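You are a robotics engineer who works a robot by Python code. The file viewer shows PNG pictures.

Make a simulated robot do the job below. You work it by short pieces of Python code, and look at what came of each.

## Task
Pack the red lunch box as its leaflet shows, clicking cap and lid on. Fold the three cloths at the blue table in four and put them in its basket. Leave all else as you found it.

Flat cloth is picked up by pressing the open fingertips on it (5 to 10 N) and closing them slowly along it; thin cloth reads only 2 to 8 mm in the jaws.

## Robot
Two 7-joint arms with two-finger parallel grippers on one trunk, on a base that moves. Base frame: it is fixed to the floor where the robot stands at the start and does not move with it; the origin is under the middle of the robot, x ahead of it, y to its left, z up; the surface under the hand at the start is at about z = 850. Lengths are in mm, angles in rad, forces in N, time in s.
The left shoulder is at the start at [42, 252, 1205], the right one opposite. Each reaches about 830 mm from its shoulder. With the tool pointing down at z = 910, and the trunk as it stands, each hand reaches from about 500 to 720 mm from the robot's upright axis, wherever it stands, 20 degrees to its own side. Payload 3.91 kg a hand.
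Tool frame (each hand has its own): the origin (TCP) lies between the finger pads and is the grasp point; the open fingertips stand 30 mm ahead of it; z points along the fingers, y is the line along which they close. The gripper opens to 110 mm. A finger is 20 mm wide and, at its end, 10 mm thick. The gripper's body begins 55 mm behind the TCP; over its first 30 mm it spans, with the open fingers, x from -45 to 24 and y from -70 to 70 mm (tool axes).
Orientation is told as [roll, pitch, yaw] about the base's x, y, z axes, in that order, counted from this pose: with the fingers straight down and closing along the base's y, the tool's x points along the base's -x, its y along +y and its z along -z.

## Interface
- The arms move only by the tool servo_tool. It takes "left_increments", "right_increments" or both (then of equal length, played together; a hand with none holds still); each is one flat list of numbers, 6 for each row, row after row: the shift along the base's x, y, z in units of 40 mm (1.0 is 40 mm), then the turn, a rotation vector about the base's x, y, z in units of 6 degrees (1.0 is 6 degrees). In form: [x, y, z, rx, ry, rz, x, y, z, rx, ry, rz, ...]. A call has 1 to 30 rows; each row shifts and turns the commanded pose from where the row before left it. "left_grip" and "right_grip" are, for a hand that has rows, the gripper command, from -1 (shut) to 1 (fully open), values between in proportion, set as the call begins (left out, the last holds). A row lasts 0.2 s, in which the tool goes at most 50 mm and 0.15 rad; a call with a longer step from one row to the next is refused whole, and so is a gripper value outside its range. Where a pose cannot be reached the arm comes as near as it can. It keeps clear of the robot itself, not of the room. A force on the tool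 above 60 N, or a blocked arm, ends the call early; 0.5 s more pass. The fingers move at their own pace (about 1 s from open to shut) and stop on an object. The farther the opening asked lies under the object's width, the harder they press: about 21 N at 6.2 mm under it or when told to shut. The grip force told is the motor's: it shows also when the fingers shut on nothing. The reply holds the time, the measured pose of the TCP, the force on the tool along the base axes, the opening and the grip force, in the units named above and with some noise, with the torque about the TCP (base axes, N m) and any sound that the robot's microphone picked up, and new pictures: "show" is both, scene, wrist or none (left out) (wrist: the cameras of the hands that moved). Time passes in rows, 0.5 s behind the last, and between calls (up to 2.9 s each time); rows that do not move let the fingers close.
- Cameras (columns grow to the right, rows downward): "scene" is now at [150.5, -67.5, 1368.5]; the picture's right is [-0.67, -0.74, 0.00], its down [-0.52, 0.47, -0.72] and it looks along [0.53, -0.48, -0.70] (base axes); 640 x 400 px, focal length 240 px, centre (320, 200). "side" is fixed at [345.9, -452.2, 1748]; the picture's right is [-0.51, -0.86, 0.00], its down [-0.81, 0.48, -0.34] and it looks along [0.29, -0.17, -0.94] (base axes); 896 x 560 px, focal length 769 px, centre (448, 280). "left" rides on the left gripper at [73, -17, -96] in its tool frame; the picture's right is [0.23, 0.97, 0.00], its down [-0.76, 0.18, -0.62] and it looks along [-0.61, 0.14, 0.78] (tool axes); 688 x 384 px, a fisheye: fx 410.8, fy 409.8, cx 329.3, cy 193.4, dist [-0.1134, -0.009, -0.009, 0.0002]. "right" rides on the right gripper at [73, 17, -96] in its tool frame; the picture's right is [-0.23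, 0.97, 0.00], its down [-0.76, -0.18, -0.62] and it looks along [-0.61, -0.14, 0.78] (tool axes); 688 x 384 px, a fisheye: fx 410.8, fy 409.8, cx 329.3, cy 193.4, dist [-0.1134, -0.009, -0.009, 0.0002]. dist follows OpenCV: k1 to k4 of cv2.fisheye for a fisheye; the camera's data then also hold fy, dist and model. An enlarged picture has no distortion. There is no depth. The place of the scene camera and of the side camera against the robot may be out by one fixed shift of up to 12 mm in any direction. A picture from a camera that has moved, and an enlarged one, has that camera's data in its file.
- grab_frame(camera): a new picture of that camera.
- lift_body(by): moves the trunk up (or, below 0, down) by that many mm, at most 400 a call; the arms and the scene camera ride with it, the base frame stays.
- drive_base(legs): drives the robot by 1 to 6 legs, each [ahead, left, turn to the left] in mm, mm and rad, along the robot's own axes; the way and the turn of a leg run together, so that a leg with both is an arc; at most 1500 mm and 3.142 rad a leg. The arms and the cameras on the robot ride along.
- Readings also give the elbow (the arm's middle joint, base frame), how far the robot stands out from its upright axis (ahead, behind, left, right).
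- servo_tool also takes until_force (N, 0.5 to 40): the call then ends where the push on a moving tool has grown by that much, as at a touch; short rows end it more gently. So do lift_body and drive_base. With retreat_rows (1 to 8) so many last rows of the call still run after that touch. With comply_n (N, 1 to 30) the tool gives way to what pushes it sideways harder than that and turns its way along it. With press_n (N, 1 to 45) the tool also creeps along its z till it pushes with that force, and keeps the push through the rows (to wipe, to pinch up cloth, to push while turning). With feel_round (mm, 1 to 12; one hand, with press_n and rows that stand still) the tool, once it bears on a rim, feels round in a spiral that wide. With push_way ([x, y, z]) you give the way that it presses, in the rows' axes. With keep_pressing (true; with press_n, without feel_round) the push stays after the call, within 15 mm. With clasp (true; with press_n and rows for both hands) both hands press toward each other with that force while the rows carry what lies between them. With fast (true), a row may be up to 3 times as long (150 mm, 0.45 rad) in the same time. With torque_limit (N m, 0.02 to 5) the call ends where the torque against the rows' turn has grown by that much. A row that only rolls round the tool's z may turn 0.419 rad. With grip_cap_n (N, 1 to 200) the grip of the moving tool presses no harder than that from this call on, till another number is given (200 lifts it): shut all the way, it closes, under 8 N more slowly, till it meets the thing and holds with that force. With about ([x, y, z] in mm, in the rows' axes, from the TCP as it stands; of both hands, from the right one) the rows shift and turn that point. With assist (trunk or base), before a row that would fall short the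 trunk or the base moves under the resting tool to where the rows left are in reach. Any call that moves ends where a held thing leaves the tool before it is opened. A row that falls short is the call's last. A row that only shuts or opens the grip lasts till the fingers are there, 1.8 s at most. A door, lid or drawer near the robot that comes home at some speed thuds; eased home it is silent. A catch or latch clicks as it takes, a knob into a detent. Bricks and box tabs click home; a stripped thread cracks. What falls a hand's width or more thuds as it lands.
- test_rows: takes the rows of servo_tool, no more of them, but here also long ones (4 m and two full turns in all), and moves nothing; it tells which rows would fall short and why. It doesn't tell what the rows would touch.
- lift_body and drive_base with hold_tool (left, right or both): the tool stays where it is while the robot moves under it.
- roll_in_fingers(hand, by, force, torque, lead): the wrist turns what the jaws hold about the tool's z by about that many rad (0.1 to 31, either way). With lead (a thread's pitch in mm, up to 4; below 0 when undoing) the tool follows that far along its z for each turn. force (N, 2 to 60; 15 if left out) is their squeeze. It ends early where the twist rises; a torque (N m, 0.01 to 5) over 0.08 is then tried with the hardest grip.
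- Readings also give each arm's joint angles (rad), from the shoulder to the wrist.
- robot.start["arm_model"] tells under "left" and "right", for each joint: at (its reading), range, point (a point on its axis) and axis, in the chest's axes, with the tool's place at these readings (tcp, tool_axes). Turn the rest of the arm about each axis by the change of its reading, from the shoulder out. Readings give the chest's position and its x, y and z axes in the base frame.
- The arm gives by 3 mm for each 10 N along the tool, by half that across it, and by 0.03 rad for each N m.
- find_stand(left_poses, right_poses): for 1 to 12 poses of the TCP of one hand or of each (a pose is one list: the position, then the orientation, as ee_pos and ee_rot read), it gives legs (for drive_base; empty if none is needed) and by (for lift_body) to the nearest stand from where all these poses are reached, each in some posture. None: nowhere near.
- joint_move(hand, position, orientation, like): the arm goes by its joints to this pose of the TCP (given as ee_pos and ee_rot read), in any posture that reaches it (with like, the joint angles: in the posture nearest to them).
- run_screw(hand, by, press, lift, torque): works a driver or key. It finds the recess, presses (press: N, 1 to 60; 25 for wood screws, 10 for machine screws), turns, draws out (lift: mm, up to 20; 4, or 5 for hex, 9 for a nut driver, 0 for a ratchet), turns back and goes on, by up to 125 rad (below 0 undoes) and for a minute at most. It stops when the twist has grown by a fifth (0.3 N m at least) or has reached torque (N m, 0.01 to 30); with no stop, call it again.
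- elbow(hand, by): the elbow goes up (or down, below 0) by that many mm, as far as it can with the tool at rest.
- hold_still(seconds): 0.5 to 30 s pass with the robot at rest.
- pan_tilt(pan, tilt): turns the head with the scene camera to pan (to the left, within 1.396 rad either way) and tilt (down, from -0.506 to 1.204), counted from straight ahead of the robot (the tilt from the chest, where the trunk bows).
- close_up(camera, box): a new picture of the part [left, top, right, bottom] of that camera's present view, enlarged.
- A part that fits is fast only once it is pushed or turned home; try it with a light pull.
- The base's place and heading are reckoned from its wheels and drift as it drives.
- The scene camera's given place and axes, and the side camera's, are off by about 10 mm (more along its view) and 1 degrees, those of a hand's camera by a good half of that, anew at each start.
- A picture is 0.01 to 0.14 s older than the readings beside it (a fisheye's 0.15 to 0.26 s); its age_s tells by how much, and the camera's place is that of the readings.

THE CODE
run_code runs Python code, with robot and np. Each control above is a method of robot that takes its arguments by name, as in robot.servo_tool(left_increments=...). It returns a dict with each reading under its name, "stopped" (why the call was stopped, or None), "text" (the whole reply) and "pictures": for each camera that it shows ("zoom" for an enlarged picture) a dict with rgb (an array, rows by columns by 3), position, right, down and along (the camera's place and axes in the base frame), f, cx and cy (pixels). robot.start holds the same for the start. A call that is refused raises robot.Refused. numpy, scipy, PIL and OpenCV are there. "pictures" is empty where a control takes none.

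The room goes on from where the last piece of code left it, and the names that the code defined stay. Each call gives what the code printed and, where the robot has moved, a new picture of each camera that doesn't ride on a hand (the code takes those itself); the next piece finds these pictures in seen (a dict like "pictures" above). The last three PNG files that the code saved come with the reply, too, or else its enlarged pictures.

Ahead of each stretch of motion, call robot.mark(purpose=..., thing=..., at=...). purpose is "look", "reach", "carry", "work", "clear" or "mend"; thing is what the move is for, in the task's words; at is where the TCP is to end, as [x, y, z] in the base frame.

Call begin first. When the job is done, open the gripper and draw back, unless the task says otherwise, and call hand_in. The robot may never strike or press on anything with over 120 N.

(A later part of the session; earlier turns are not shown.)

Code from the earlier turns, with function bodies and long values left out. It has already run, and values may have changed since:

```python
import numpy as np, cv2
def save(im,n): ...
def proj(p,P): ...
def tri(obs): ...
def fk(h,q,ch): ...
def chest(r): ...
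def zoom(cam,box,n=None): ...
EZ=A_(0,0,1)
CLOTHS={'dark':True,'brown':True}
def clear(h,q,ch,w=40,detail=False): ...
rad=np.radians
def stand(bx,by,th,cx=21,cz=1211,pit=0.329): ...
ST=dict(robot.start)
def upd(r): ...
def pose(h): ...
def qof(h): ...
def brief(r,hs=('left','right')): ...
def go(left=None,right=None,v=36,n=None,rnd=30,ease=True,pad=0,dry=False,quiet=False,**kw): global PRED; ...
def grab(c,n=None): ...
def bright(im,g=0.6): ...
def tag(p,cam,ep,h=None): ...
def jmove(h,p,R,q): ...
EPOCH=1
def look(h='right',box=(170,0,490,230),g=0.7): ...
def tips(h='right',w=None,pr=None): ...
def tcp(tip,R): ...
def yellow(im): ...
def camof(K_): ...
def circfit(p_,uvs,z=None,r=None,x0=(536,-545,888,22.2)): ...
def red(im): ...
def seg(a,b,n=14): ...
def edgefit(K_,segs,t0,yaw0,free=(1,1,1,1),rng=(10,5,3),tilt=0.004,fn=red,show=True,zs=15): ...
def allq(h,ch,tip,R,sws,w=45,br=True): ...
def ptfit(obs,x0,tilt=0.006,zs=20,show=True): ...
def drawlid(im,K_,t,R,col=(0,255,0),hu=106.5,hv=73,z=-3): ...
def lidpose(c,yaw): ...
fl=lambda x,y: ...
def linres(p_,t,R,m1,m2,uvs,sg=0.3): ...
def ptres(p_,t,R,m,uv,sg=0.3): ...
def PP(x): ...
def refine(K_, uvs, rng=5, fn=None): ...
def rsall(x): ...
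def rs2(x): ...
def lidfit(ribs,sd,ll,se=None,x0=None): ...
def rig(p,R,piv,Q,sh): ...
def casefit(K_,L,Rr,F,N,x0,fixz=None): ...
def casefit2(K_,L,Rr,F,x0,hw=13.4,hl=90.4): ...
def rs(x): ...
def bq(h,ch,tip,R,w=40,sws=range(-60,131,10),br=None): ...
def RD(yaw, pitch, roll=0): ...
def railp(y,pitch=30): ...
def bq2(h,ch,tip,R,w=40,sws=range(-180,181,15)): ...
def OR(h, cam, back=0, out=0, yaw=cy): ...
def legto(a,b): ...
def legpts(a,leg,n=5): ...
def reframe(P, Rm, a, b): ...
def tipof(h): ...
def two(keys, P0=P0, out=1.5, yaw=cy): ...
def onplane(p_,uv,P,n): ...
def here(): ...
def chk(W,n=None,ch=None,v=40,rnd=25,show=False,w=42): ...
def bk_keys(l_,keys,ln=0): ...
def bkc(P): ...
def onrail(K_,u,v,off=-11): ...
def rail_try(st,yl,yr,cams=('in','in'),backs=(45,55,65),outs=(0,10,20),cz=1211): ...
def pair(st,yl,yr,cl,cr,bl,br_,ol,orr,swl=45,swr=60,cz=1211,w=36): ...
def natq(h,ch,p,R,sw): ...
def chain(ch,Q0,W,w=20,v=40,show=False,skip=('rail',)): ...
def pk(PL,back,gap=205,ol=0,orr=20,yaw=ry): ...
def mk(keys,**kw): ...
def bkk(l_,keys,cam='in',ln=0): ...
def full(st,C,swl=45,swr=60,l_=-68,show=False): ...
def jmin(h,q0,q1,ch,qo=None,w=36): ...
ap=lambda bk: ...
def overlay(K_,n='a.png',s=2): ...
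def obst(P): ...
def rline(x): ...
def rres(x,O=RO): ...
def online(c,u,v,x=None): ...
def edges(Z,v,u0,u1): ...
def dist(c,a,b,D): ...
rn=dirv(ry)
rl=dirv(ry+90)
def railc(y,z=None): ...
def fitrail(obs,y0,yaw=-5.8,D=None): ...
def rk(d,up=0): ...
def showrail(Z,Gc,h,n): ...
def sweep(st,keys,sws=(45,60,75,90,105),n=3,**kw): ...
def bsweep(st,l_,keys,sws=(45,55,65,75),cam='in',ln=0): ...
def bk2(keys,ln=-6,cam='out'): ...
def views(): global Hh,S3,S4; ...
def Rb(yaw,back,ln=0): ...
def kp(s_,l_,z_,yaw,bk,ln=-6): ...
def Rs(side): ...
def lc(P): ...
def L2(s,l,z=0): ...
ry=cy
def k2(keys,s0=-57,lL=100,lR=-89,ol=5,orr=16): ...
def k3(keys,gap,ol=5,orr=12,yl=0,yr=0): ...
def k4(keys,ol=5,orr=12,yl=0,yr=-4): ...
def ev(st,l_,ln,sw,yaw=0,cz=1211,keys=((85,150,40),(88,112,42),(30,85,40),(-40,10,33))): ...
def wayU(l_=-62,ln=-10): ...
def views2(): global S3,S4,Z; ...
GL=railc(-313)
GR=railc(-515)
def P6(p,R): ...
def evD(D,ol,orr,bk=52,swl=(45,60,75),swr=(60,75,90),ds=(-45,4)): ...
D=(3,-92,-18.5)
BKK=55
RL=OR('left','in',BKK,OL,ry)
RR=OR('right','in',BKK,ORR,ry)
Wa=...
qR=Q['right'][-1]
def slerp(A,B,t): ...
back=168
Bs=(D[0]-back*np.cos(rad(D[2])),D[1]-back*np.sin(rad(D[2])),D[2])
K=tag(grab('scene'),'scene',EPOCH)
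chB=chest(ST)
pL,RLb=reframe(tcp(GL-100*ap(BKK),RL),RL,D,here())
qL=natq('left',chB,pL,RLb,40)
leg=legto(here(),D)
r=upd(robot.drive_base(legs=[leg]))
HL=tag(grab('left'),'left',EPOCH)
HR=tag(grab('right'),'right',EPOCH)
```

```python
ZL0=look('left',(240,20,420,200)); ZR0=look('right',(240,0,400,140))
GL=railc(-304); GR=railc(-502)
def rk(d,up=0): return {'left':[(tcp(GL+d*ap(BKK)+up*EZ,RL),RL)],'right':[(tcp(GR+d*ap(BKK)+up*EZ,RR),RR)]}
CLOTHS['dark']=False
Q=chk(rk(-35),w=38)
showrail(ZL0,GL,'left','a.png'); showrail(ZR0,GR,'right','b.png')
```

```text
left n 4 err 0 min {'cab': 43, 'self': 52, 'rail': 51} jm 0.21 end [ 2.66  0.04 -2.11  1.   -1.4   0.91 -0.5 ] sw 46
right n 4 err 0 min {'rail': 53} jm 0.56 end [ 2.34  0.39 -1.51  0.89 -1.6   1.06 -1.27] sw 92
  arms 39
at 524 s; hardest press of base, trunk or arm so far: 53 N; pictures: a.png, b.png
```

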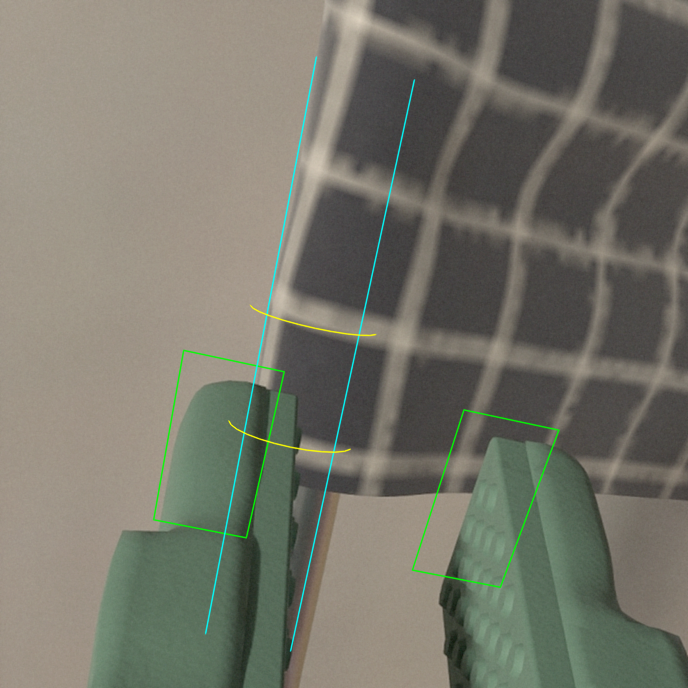

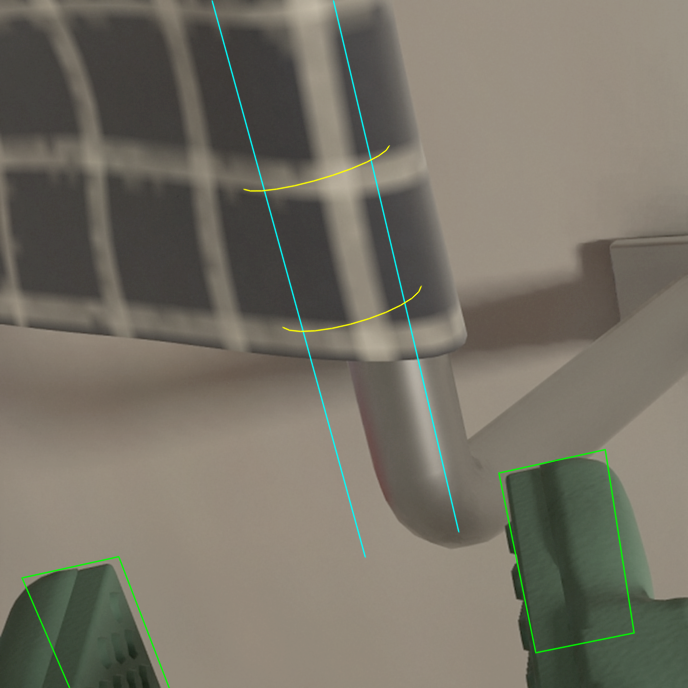

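```python
nrm=np.cos(rad(BKK))*rn+np.sin(rad(BKK))*EZ
GR=GR+5*nrm; GL=GL-1*nrm
r=go(**rk(-35),v=25,left_grip=38/55-1,grip_cap_n=200)
ZL1=look('left',(240,40,420,220)); ZR1=look('right',(230,20,410,200))
showrail(ZL1,GL,'left','a.png'); showrail(ZR1,GR,'right','b.png')
```

```text
t 525.9 stopped: None
  left [660.0, -290.5, 1363.1] [-56.1   9.2  70.2] w 38.4 gf 0.0 F [-0.6, -0.3, 0.3] T [0.04, -0.02, 0.06] sw 49 [ 2.63  0.06 -2.05  1.   -1.46  0.93 -0.49] {'cab': 35, 'rail': 50, 'self': 53}
  right [642.7, -499.8, 1368.7] [ 55.3   2.8 -92.3] w 37.5 gf 0.0 F [0.1, 1.1, 0.7] T [-0.11, 0.08, -0.14] sw 93 [ 2.34  0.37 -1.5   0.85 -1.6   1.06 -1.29] {'rail': 49}
  * left joints allow a turn about the tool's z of : [2.443, -3.491]
  * right joints allow a turn about the tool's z of : [4.189, -1.571]
  * hardest press of base, trunk or arm so far : 53 N
  * stops so far : 2
at 526 s; hardest press of base, trunk or arm so far: 53 N; pictures: scene, side, a.png, b.png
```

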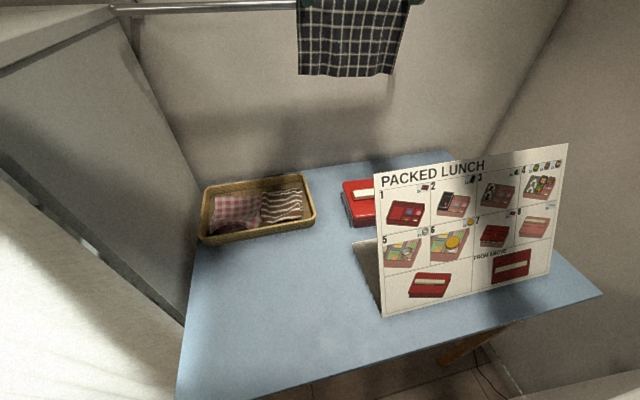

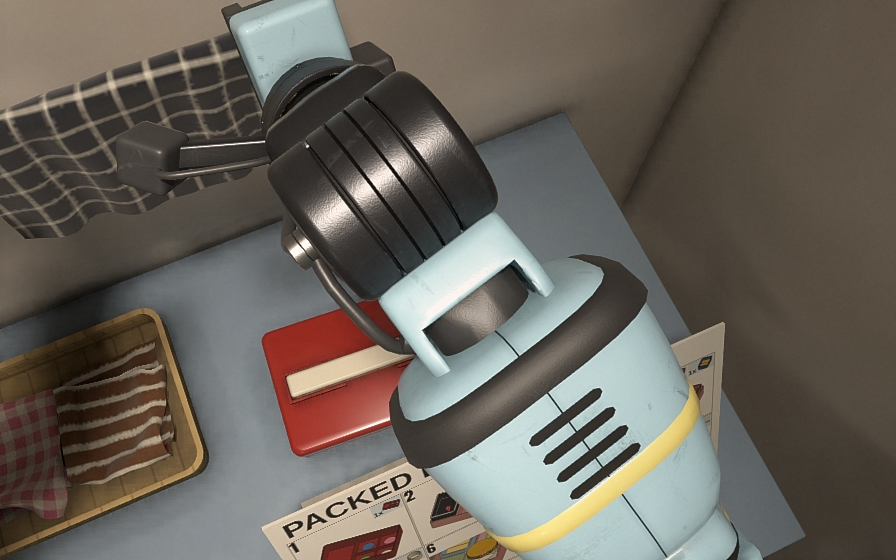

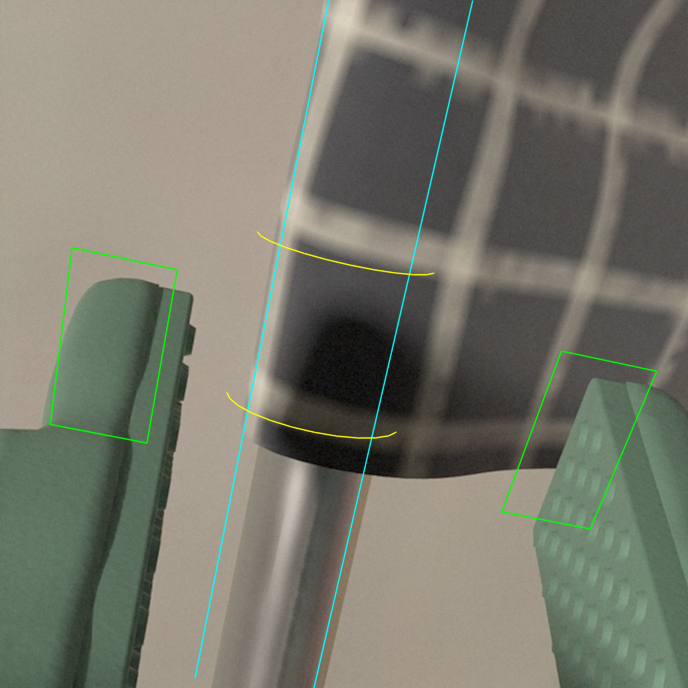

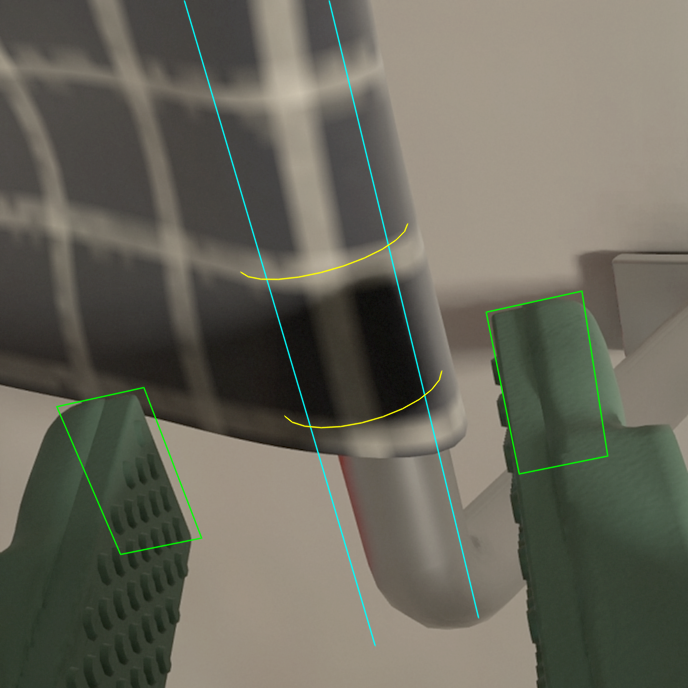

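```python
cl0,cl1,cr0,cr1=[camof(z) for z in(ZL0,ZL1,ZR0,ZR1)]
oL=[(cl1,256,462),(cl1,213,680),(cl1,372,480),(cl1,326,682),(cl0,339,500),(cl0,299,682)]
oR=[(cr1,339,462),(cr1,362,545),(cr1,450,458),(cr1,462,508),(cr0,351,368),(cr0,372,455),(cr0,452,365),(cr0,466,432)]
for D_ in(None,15.7):
    print('L',fitrail(oL,GL[1],D=D_),GL.round(1)); print('R',fitrail(oR,GR[1],D=D_),GR.round(1))
# cloth features in two views: crossing of the top line with the cross lines
print(tri([(cr0,372,338),(cr1,364,428)]),tri([(cr0,338,180),(cr1,322,262)]))
print(tri([(cl0,402,345),(cl1,460,258)]),tri([(cl0,378,466),(cl1,424,436)]))
```

```text
L (array([ 718.2, 1317.6,   16. ]), array([ 0.1, -0.1, -0.1,  0.1, -0. ,  0. ])) [ 710.1 -303.9 1327.2]
R (array([ 724.8, 1307.5,   18.1]), array([ 0. ,  0.2,  0.2,  0.2, -0.3,  0.1, -0.1, -0.3])) [ 694.5 -502.3 1332.1]
L (array([ 715.8, 1319.6,   15.8]), array([ 0.1, -0. , -0.1,  0. ,  0. ,  0.1,  0.1])) [ 710.1 -303.9 1327.2]
R (array([ 712.8, 1317.8,   16.5]), array([-0.2, -0. ,  0.6,  0.6,  0.4,  0.7, -0.1, -0.3,  0.8])) [ 694.5 -502.3 1332.1]
(array([ 694.1, -519.3, 1328.2]), array([1., 1.])) (array([ 699.6, -497.1, 1326.1]), array([0.7, 0.7]))
(array([ 698.3, -313.6, 1318.1]), array([1.7, 1.7])) (array([ 728.2, -285.6, 1290.7]), array([0.7, 0.7]))
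at 526 s; hardest press of base, trunk or arm so far: 53 N; pictures: none, as the robot has not moved
```

```python
def showS(box,n,hs):
    Z_=tag(zoom('scene',box),'scene',EPOCH); c=camof(Z_); im=cv2.resize(bright(Z_['rgb'],0.6),None,fx=1.5,fy=1.5,interpolation=cv2.INTER_CUBIC)
    for h in hs:
        for P,col in tips(h): cv2.polylines(im,[(proj(c,np.array(P))*1.5*16).astype(np.int32)],True,col,1,cv2.LINE_AA,4)
        G=GL if h=='left' else GR
        for s in(-8,8): cv2.polylines(im,[(proj(c,np.array([G+s*EZ+t*rl for t in(-60,60)]))*1.5*16).astype(np.int32)],False,(0,255,255),1,cv2.LINE_AA,4)
    save(im,n); return Z_
SL=showS((265,0,335,44),'a.png',('left',)); SR=showS((375,0,445,44),'b.png',('right',))
```

```text
at 526 s; hardest press of base, trunk or arm so far: 53 N; pictures: a.png, b.png
```

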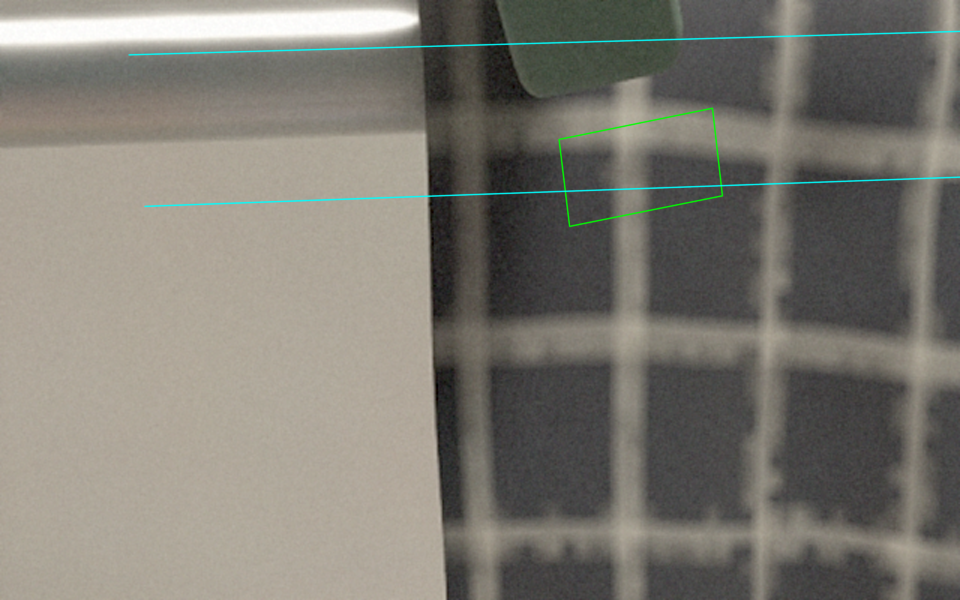

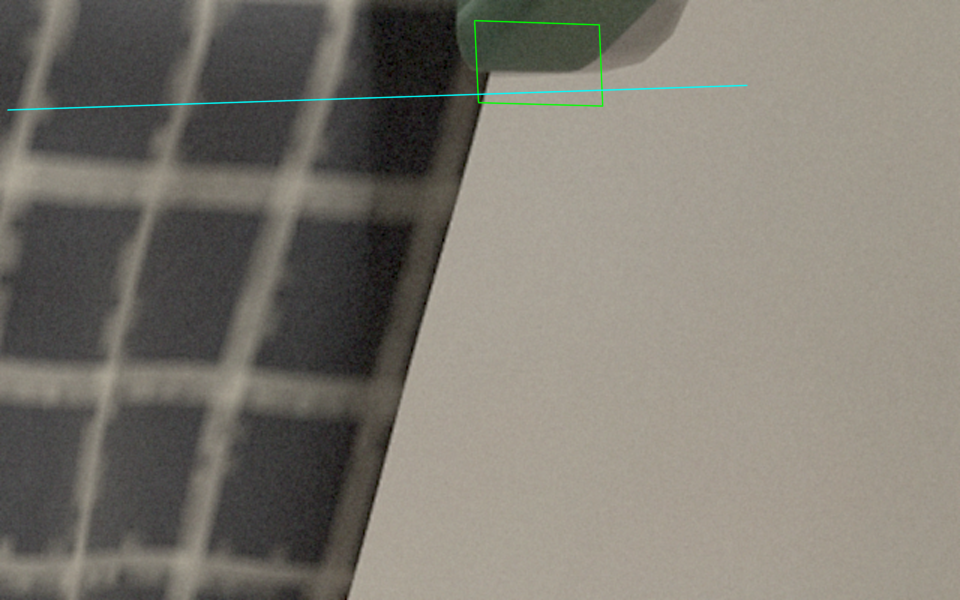

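```python
GL=GL+0.8*nrm+4*ap(BKK)-1*rl; GR=GR+2*nrm+2*ap(BKK)+2*rl
Q=chk(rk(4),w=38)
r=go(**rk(4),v=14,until_force=4)
ZL2=look('left',(230,50,430,250)); ZR2=look('right',(220,40,420,240))
showrail(ZL2,GL,'left','a.png'); showrail(ZR2,GR,'right','b.png')
Z_=tag(zoom('scene',(280,0,430,50)),'scene',EPOCH); save(cv2.resize(bright(Z_['rgb'],0.6),None,fx=1.6,fy=1.6),'c.png')
```

```text
left n 3 err 0 min {'cab': 18, 'rail': 14, 'self': 44} jm 0.36 end [ 2.54  0.02 -2.06  0.87 -1.46  0.9  -0.57] sw 51
right n 3 err 0 min {'rail': 13, 'self': 64} jm 0.57 end [ 2.29  0.24 -1.49  0.61 -1.57  1.02 -1.43] sw 94
  arms 37
t 528.1 stopped: None
  left [694.3, -295.2, 1339.6] [-56.1   9.2  70.2] w 38.4 gf 0.2 F [-0.5, -0.4, 0.1] T [0.04, -0.03, 0.06] sw 52 [ 2.53  0.02 -2.05  0.87 -1.46  0.9  -0.57] {'cab': 18, 'rail': 14, 'self': 44}
  right [675.5, -500.2, 1347.5] [ 55.1   2.8 -92.4] w 37.5 gf 0.1 F [-0.4, 1.2, 0.5] T [-0.12, 0.03, -0.15] sw 94 [ 2.29  0.24 -1.48  0.61 -1.57  1.02 -1.42] {'rail': 13, 'self': 65}
  * left joints allow a turn about the tool's z of : [2.443, -3.665]
  * right joints allow a turn about the tool's z of : [4.363, -1.571]
  * hardest press of base, trunk or arm so far : 53 N
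  * stops so far : 2
at 529 s; hardest press of base, trunk or arm so far: 53 N; pictures: scene, side, a.png, b.png, c.png
```

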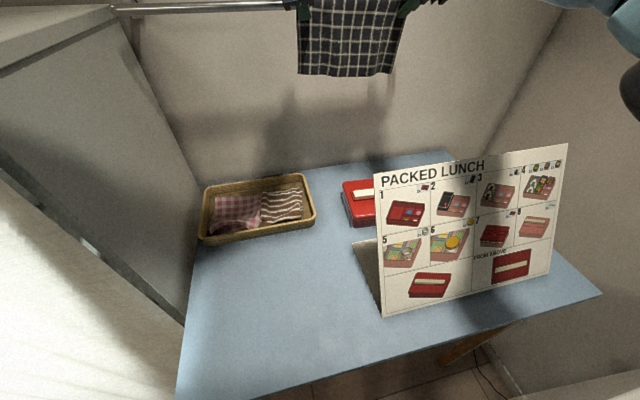

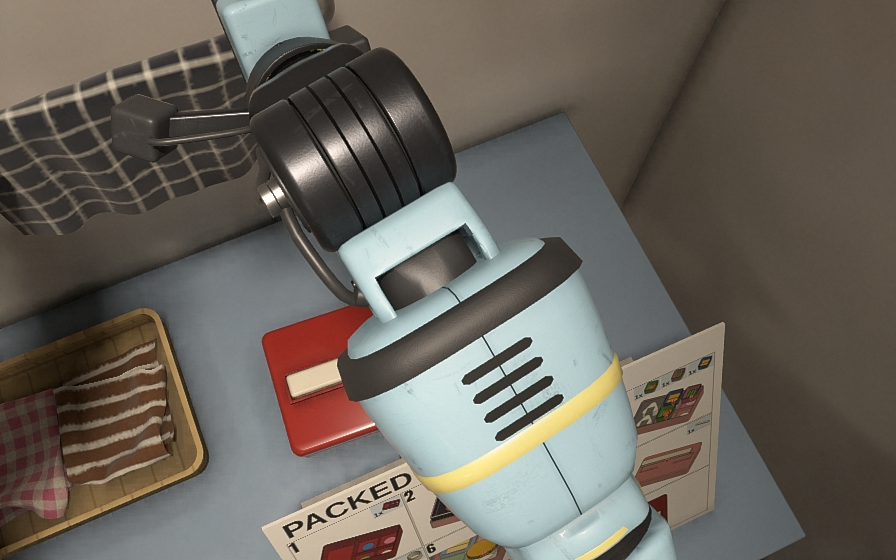

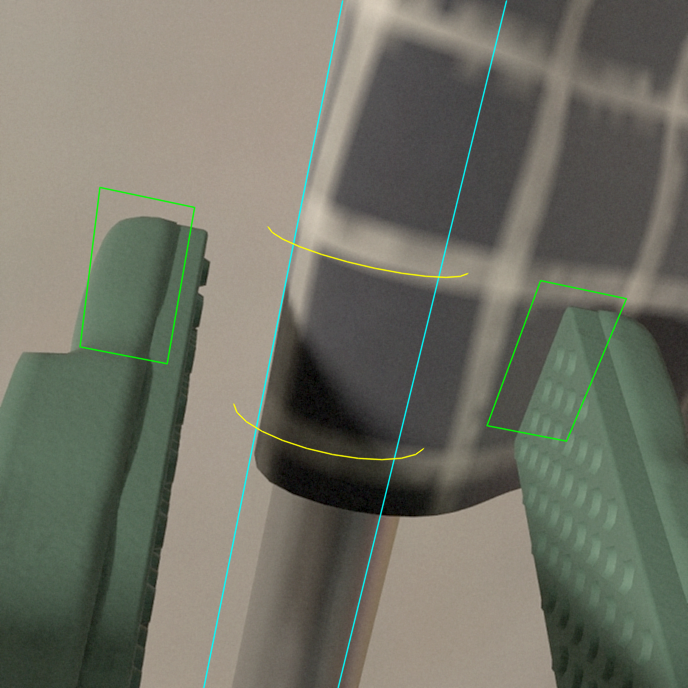

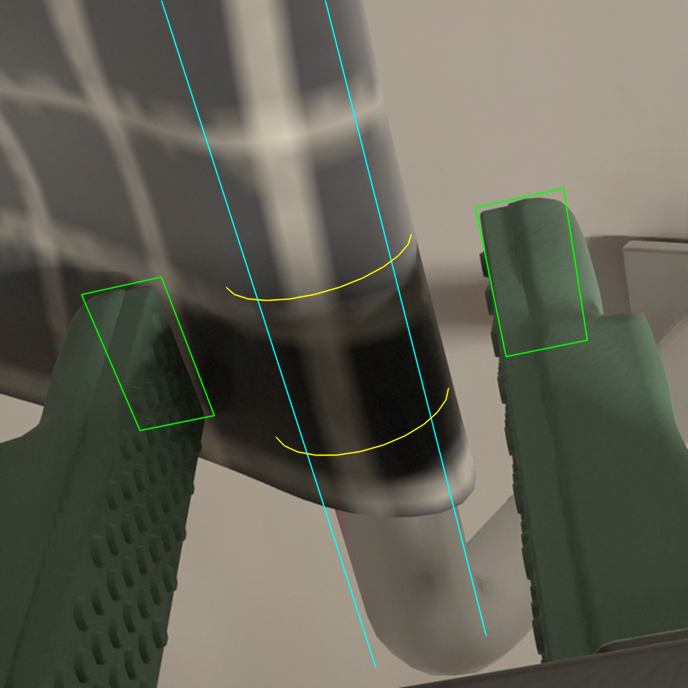

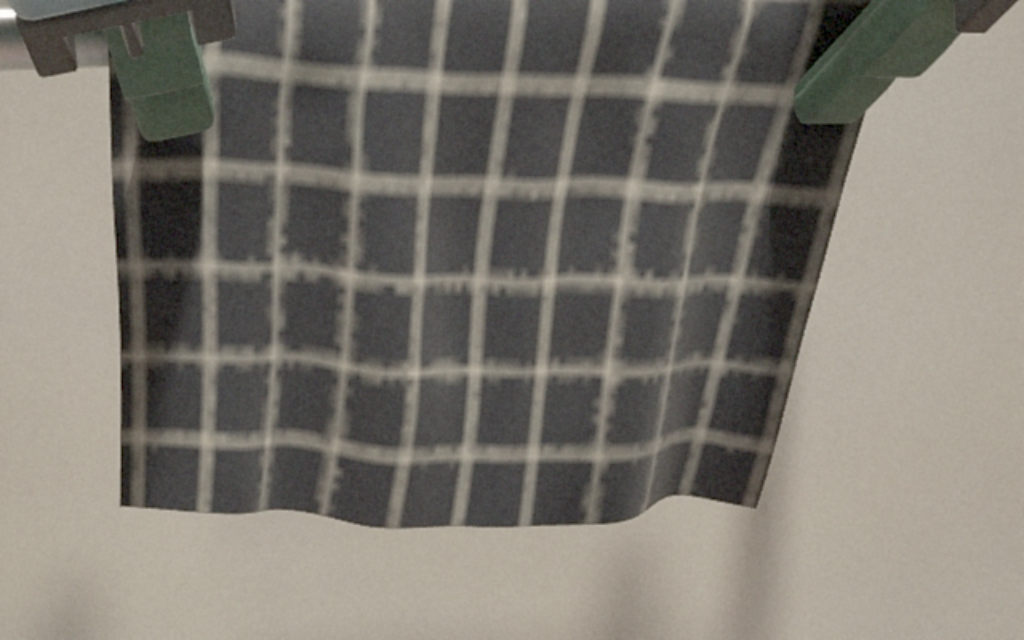

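```python
r=upd(robot.servo_tool(left_increments=[0.]*6*2,right_increments=[0.]*6*2,left_grip=-1,right_grip=-1,grip_cap_n=8.5)); brief(r)
ZL2=look('left',(230,50,430,250)); ZR2=look('right',(220,40,420,240))
showrail(ZL2,GL,'left','a.png'); showrail(ZR2,GR,'right','b.png')
```

```text
t 530.5 stopped: None
  left [694.1, -294.9, 1339.3] [-55.7   9.3  70.2] w 17.7 gf 8.1 F [-2.9, -1.0, 0.2] T [0.04, 0.09, 0.04] sw 52 [ 2.53  0.02 -2.04  0.86 -1.46  0.9  -0.58] {'cab': 17, 'rail': 7, 'self': 44}
  right [675.9, -500.6, 1348.6] [ 55.5   2.9 -92.3] w 18.4 gf 8.1 F [1.6, 0.8, 4.5] T [-0.11, -0.06, -0.13] sw 94 [ 2.29  0.24 -1.48  0.61 -1.57  1.02 -1.42] {'rail': 9, 'self': 65}
  * left_mean force : [-1.19, -0.44, 0.05]
  * right_mean force : [0.7, 1.0, 1.93]
  * left joints allow a turn about the tool's z of : [2.443, -3.665]
  * right joints allow a turn about the tool's z of : [4.363, -1.571]
  * hardest press of base, trunk or arm so far : 53 N
  * stops so far : 2
at 531 s; hardest press of base, trunk or arm so far: 53 N; pictures: scene, side, a.png, b.png
```

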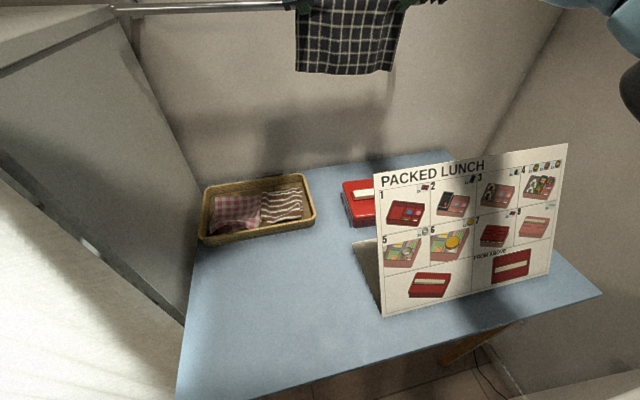

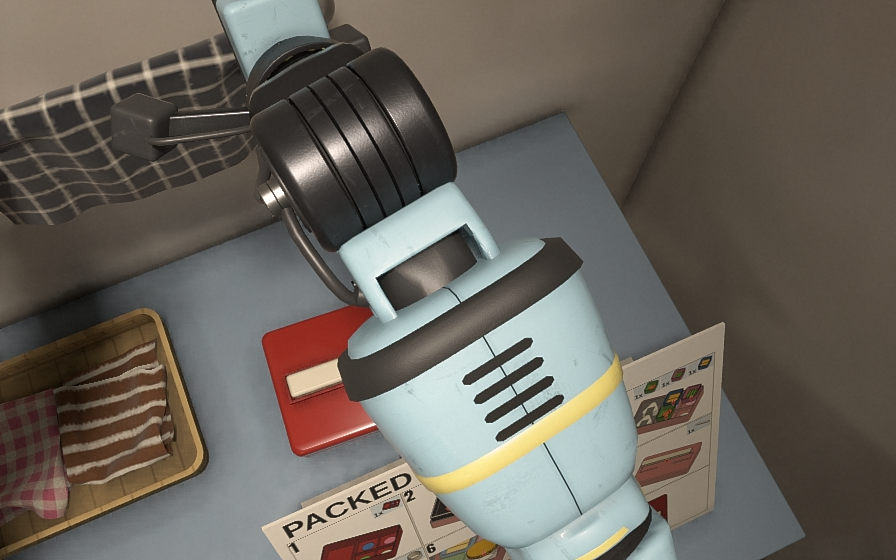

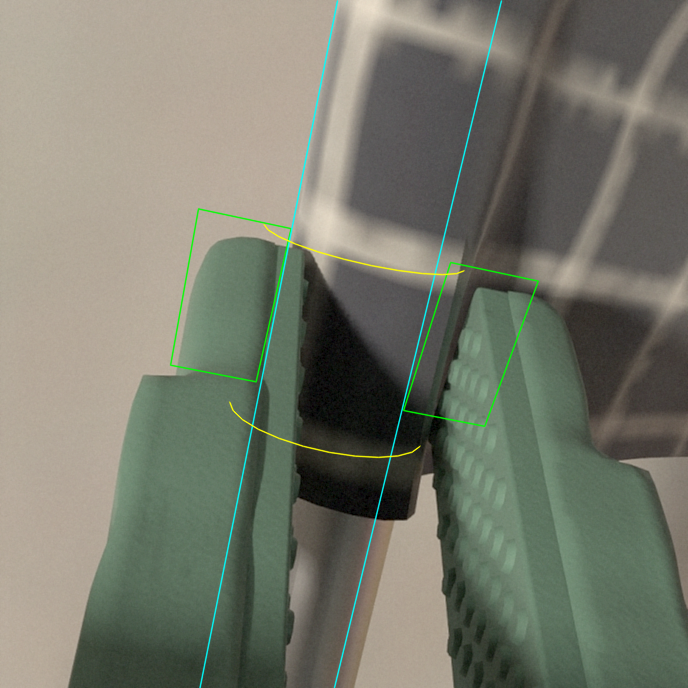

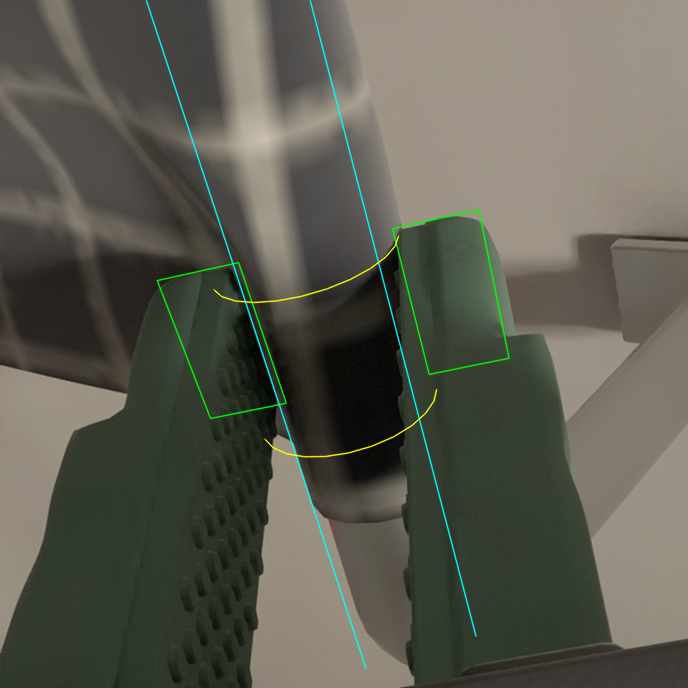

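```python
robot.mark(purpose='work',thing='dark cloth',at=[float(x) for x in rk(-22)['right'][0][0]])
r=go(**rk(-22),n=8,ease=False,pad=2,left_grip=-1,right_grip=-1,grip_cap_n=8.5)
ZL2=look('left',(230,30,430,230)); ZR2=look('right',(220,20,420,220))
save(bright(ZL2['rgb'],0.6),'a.png'); save(bright(ZR2['rgb'],0.6),'b.png')
Z_=tag(zoom('scene',(280,0,430,90)),'scene',EPOCH); save(cv2.resize(bright(Z_['rgb'],0.6),None,fx=1.6,fy=1.6),'c.png')
```

```text
t 532.7 stopped: None
  left [674.5, -292.6, 1355.0] [-56.3   8.8  70.6] w 2.3 gf 8.0 F [0.0, -0.5, 0.0] T [0.04, 0.01, 0.05] sw 50 [ 2.59  0.04 -2.05  0.95 -1.47  0.93 -0.52] {'cab': 27, 'rail': 30, 'self': 49}
  right [655.8, -497.8, 1361.3] [ 54.2   2.8 -92.4] w 2.3 gf 8.7 F [0.0, 1.2, 0.2] T [-0.11, 0.03, -0.15] sw 93 [ 2.32  0.31 -1.5   0.74 -1.58  1.07 -1.35] {'rail': 32, 'self': 74}
  * left_mean force : [-0.05, -0.4, 0.12]
  * right_mean force : [0.07, 1.17, 0.37]
  * left joints allow a turn about the tool's z of : [2.443, -3.491]
  * right joints allow a turn about the tool's z of : [4.363, -1.571]
  * hardest press of base, trunk or arm so far : 53 N
  * stops so far : 2
at 533 s; hardest press of base, trunk or arm so far: 53 N; pictures: scene, side, a.png, b.png, c.png
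```

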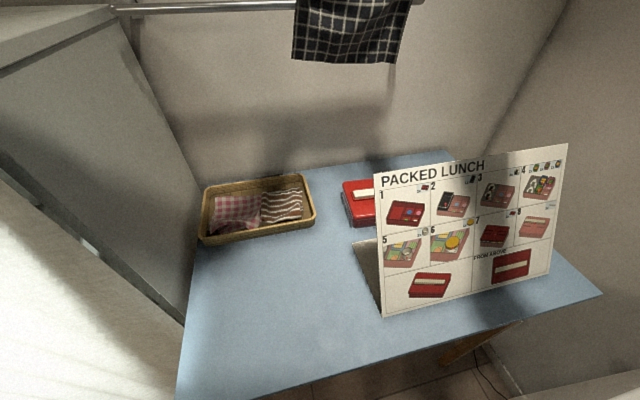

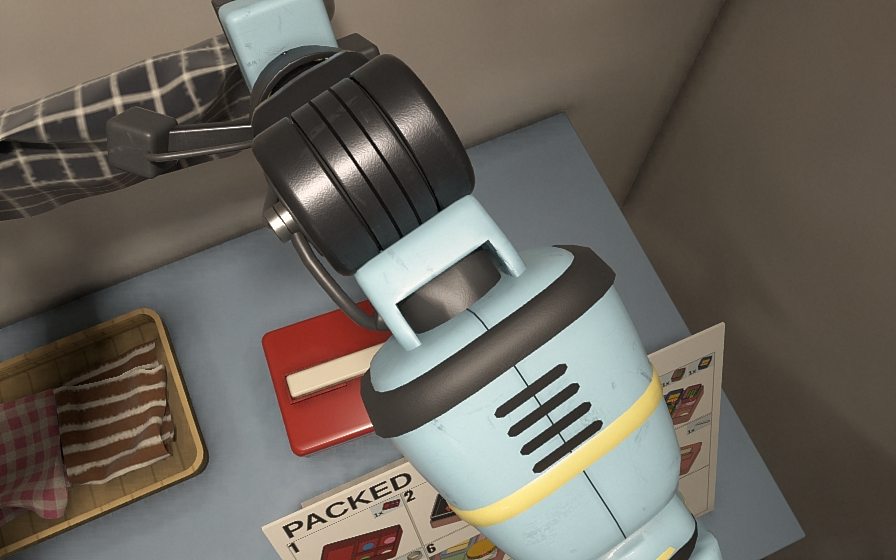

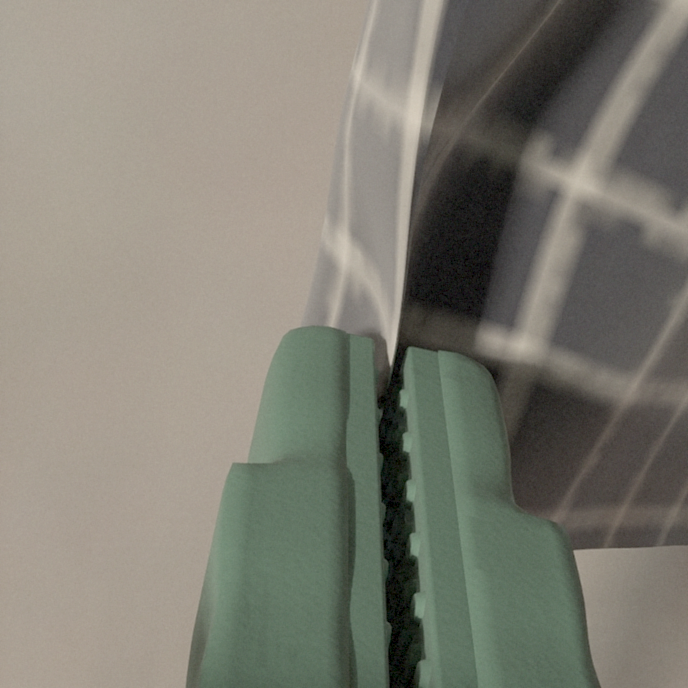

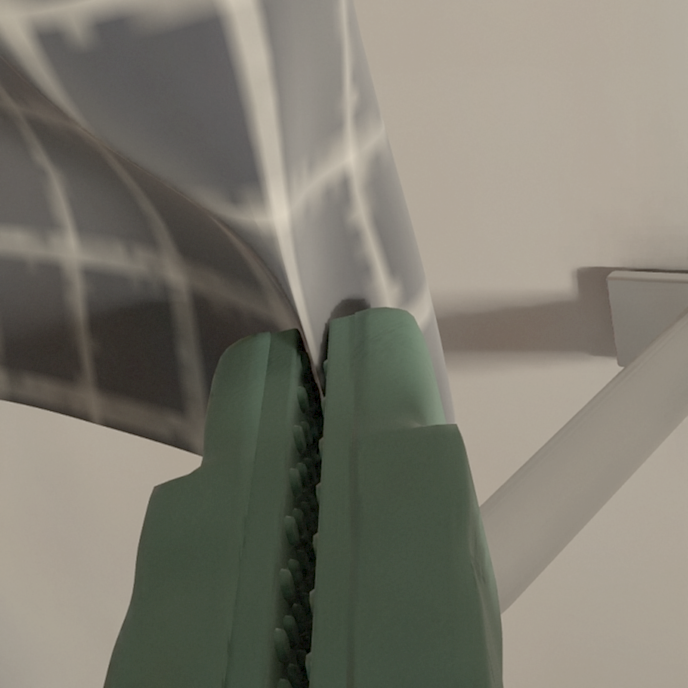

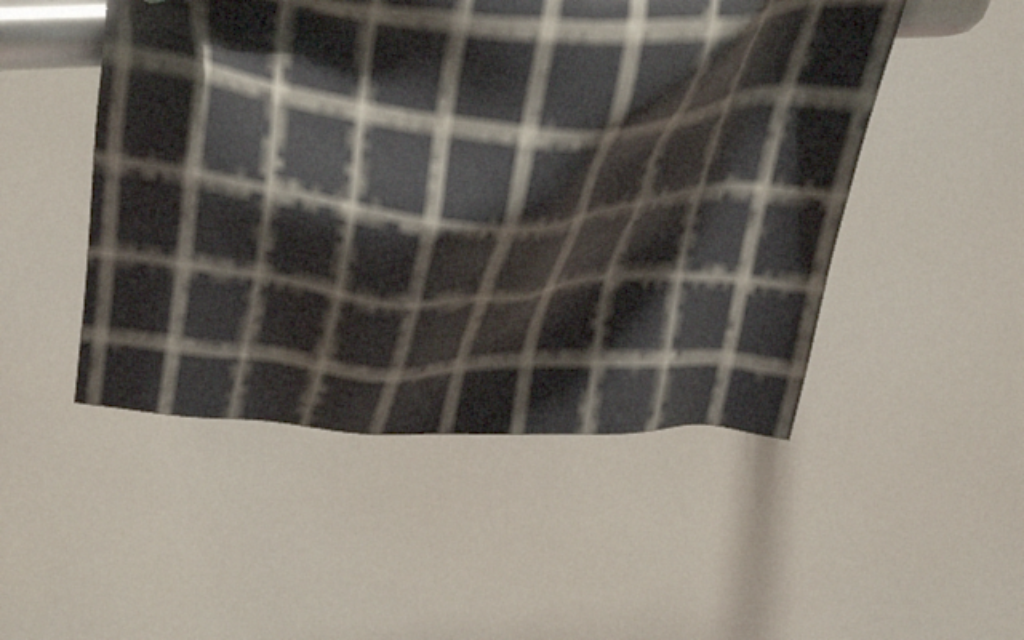

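```python
tl,tr_=tipof('left'),tipof('right'); gap=float(np.linalg.norm(tl-tr_)); print(tl.round(),tr_.round(),gap,np.degrees(np.arctan2(*(tl-tr_)[[0,1]])))
pl,Rl_=pose('left'); pr_,Rr_=pose('right')
Wp={'left':[(pl-30*rn+22*EZ,Rl_),(pl-135*rn+22*EZ,Rl_)],'right':[(pr_-30*rn+16*EZ,Rr_),(pr_-135*rn+16*EZ,Rr_)]}
Q=chk(Wp,w=5); Qe={h:Q[h][-1] for h in Q}
for A3 in [(-106,-30,-7),(-106,-60,-7),(-110,-60,-10)]:
    leg=legto(here(),A3); print(A3,np.round(leg,2))
    for st in legpts(here(),leg,3):
        c_=stand(*st); print('  ',np.round(st),clear('right',Qe['right'],c_,5,True),clear('left',Qe['left'],c_,5,True))
    c_=stand(*A3); print('  tips',[ (fk(h,Qe[h],c_)[0]+30*fk(h,Qe[h],c_)[1][:,2]).round() for h in('left','right')])
    for dy,ol,orr in((-25,12,9),(-40,16,5),(-15,8,12)):
        keys=[((440,-25+dy,1270),42),((370,-20+dy,1130),28),((316,-3+dy,990),15),((320,-3+dy,966),15),((352,-6+dy,941),15),((405,-11+dy,890),15),((426,-12+dy,866),15)]
        print(' ',dy,ol,orr); chain(c_,Qe,mk(keys,gap=gap,yaw=ry,ol=ol,orr=orr),w=20)
```

```text
[ 697. -303. 1339.] [ 680. -498. 1344.] 195.4787786629087 5.00577302112882
left n 6 err 0 min {'cab': 34, 'rail': 45, 'self': 52} jm 0.09 end [ 2.88  0.14 -2.03  1.46 -1.5   1.02 -0.15] sw 41
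right n 6 err 0 min {'rail': 47, 'self': 80} jm 0.51 end [ 2.45  0.72 -1.52  1.49 -1.64  1.18 -0.96] sw 93
  arms 35
(-106, -30, -7) [-123.75   34.06    0.21]
   [-29. -68. -15.] {} {'self': 72}
   [-67. -48. -11.] {} {'self': 72}
   [-106.  -30.   -7.] {} {'self': 72}
  tips [array([ 477., -111., 1361.]), array([ 500., -305., 1361.])]
  -25 12 9
   left err 0 {'self': 69, 'cab': 30, 'table': 78} jm 0.10 [ 2.16  0.26 -2.34  1.66 -1.63  0.6  -0.15] sw 50
   right err 0 {'leaf': 33, 'table': 80} jm 0.28 [ 1.86  0.62 -1.9   1.73 -1.87  0.98 -0.37] sw 77
   arms 35
  -40 16 5
   left err 0 {'self': 69, 'cab': 28, 'table': 74} jm 0.10 [ 2.13  0.27 -2.32  1.65 -1.61  0.54 -0.18] sw 52
   right err 0 {'leaf': 26} jm 0.28 [ 1.87  0.61 -1.92  1.73 -1.88  1.03 -0.35] sw 76
   arms 35
  -15 8 12
   left err 0 {'self': 66, 'cab': 32} jm 0.09 [ 2.17  0.24 -2.36  1.67 -1.63  0.65 -0.12] sw 49
   right err 0 {'leaf': 38, 'table': 78} jm 0.27 [ 1.84  0.62 -1.89  1.73 -1.85  0.94 -0.39] sw 78
   arms 32
(-106, -60, -7) [-116.94    4.78    0.21]
   [-30. -78. -15.] {} {'self': 72}
   [-68. -68. -11.] {} {'self': 72}
   [-106.  -60.   -7.] {} {'self': 72}
  tips [array([ 477., -141., 1361.]), array([ 500., -335., 1361.])]
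  -25 12 9
   left err 0 {'self': 77, 'cab': 31, 'table': 78} jm 0.09 [ 2.17  0.34 -2.36  1.72 -1.66  0.59 -0.17] sw 51
   right err 0 {'leaf': 34, 'table': 80} jm 0.29 [ 1.86  0.54 -1.91  1.72 -1.88  0.99 -0.3 ] sw 77
   arms 35
  -40 16 5
   left err 0 {'self': 78, 'cab': 29, 'table': 74} jm 0.10 [ 2.15  0.35 -2.34  1.7  -1.64  0.53 -0.2 ] sw 52
   right err 0 {'leaf': 26} jm 0.30 [ 1.88  0.54 -1.92  1.72 -1.89  1.04 -0.29] sw 76
   arms 35
  -15 8 12
   left err 0 {'self': 76, 'cab': 32} jm 0.09 [ 2.19  0.32 -2.37  1.72 -1.66  0.65 -0.14] sw 49
   right err 0 {'leaf': 38, 'table': 78} jm 0.29 [ 1.85  0.55 -1.89  1.72 -1.87  0.95 -0.32] sw 78
   arms 32
(-110, -60, -10) [-120.8     0.71    0.16]
   [-32. -79. -16.] {} {'self': 72}
   [-71. -68. -13.] {} {'self': 72}
   [-110.  -60.  -10.] {} {'self': 72}
  tips [array([ 468., -171., 1361.]), array([ 480., -366., 1361.])]
  -25 12 9
   left err 0 {'self': 77, 'cab': 29, 'table': 78} jm 0.09 [ 2.18  0.4  -2.38  1.76 -1.7   0.59 -0.12] sw 51
   right err 0 {'leaf': 33, 'table': 80} jm 0.35 [ 1.85  0.46 -1.9   1.65 -1.84  0.98 -0.36] sw 77
   arms 35
  -40 16 5
   left err 0 {'self': 78, 'cab': 27, 'table': 74} jm 0.09 [ 2.16  0.41 -2.37  1.74 -1.68  0.53 -0.15] sw 52
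   right err 0 {'leaf': 26} jm 0.36 [ 1.87  0.46 -1.91  1.64 -1.86  1.04 -0.35] sw 76
   arms 35
  -15 8 12
   left err 0 {'self': 77, 'cab': 30} jm 0.08 [ 2.2   0.38 -2.4   1.76 -1.7   0.65 -0.1 ] sw 49
   right err 0 {'leaf': 38, 'table': 78} jm 0.35 [ 1.84  0.47 -1.88  1.65 -1.83  0.94 -0.38] sw 78
   arms 32
at 533 s; hardest press of base, trunk or arm so far: 53 N; pictures: none, as the robot has not moved
```

```python
A3=(-106,-55,-7); dy=-20
keysD=[((430,-25+dy,1270),42),((360,-18+dy,1130),28),((300,-1+dy,1000),15)]
robot.mark(purpose='carry',thing='dark cloth',at=[float(x) for x in mk([((412,-10+dy,866),15)],gap=gap,yaw=ry,ol=10,orr=10)['right'][0][0]])
r=go(**Wp,v=22,left_grip=-1,right_grip=-1,grip_cap_n=200)
Z_=tag(zoom('scene',(240,0,500,160)),'scene',EPOCH); save(cv2.resize(bright(Z_['rgb'],0.6),None,fx=1.6,fy=1.6),'c.png')
HL=tag(grab('left'),'left',EPOCH); HR=tag(grab('right'),'right',EPOCH)
save(bright(HL['rgb'],0.6),'a.png'); save(bright(HR['rgb'],0.6),'b.png')
```

```text
t 535.5 stopped: None
  left [539.5, -279.0, 1377.0] [-56.3   8.7  70.6] w 2.1 gf 20.7 F [-0.1, -0.1, -0.1] T [0.0, 0.0, 0.0] sw 57 [ 2.71  0.2  -1.79  1.46 -1.7   1.21 -0.16] {'cab': 54, 'self': 72}
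  right [521.0, -484.8, 1377.1] [ 54.4   2.8 -92.6] w 2.3 gf 20.9 F [-0.1, 1.0, 0.4] T [-0.09, 0.05, -0.12] sw 93 [ 2.45  0.72 -1.5   1.49 -1.65  1.19 -0.96] {}
  * left joints allow a turn about the tool's z of : [2.793, -3.142]
  * right joints allow a turn about the tool's z of : [4.014, -1.92]
  * hardest press of base, trunk or arm so far : 53 N
  * stops so far : 2
at 536 s; hardest press of base, trunk or arm so far: 53 N; pictures: scene, side, c.png, a.png, b.png
```

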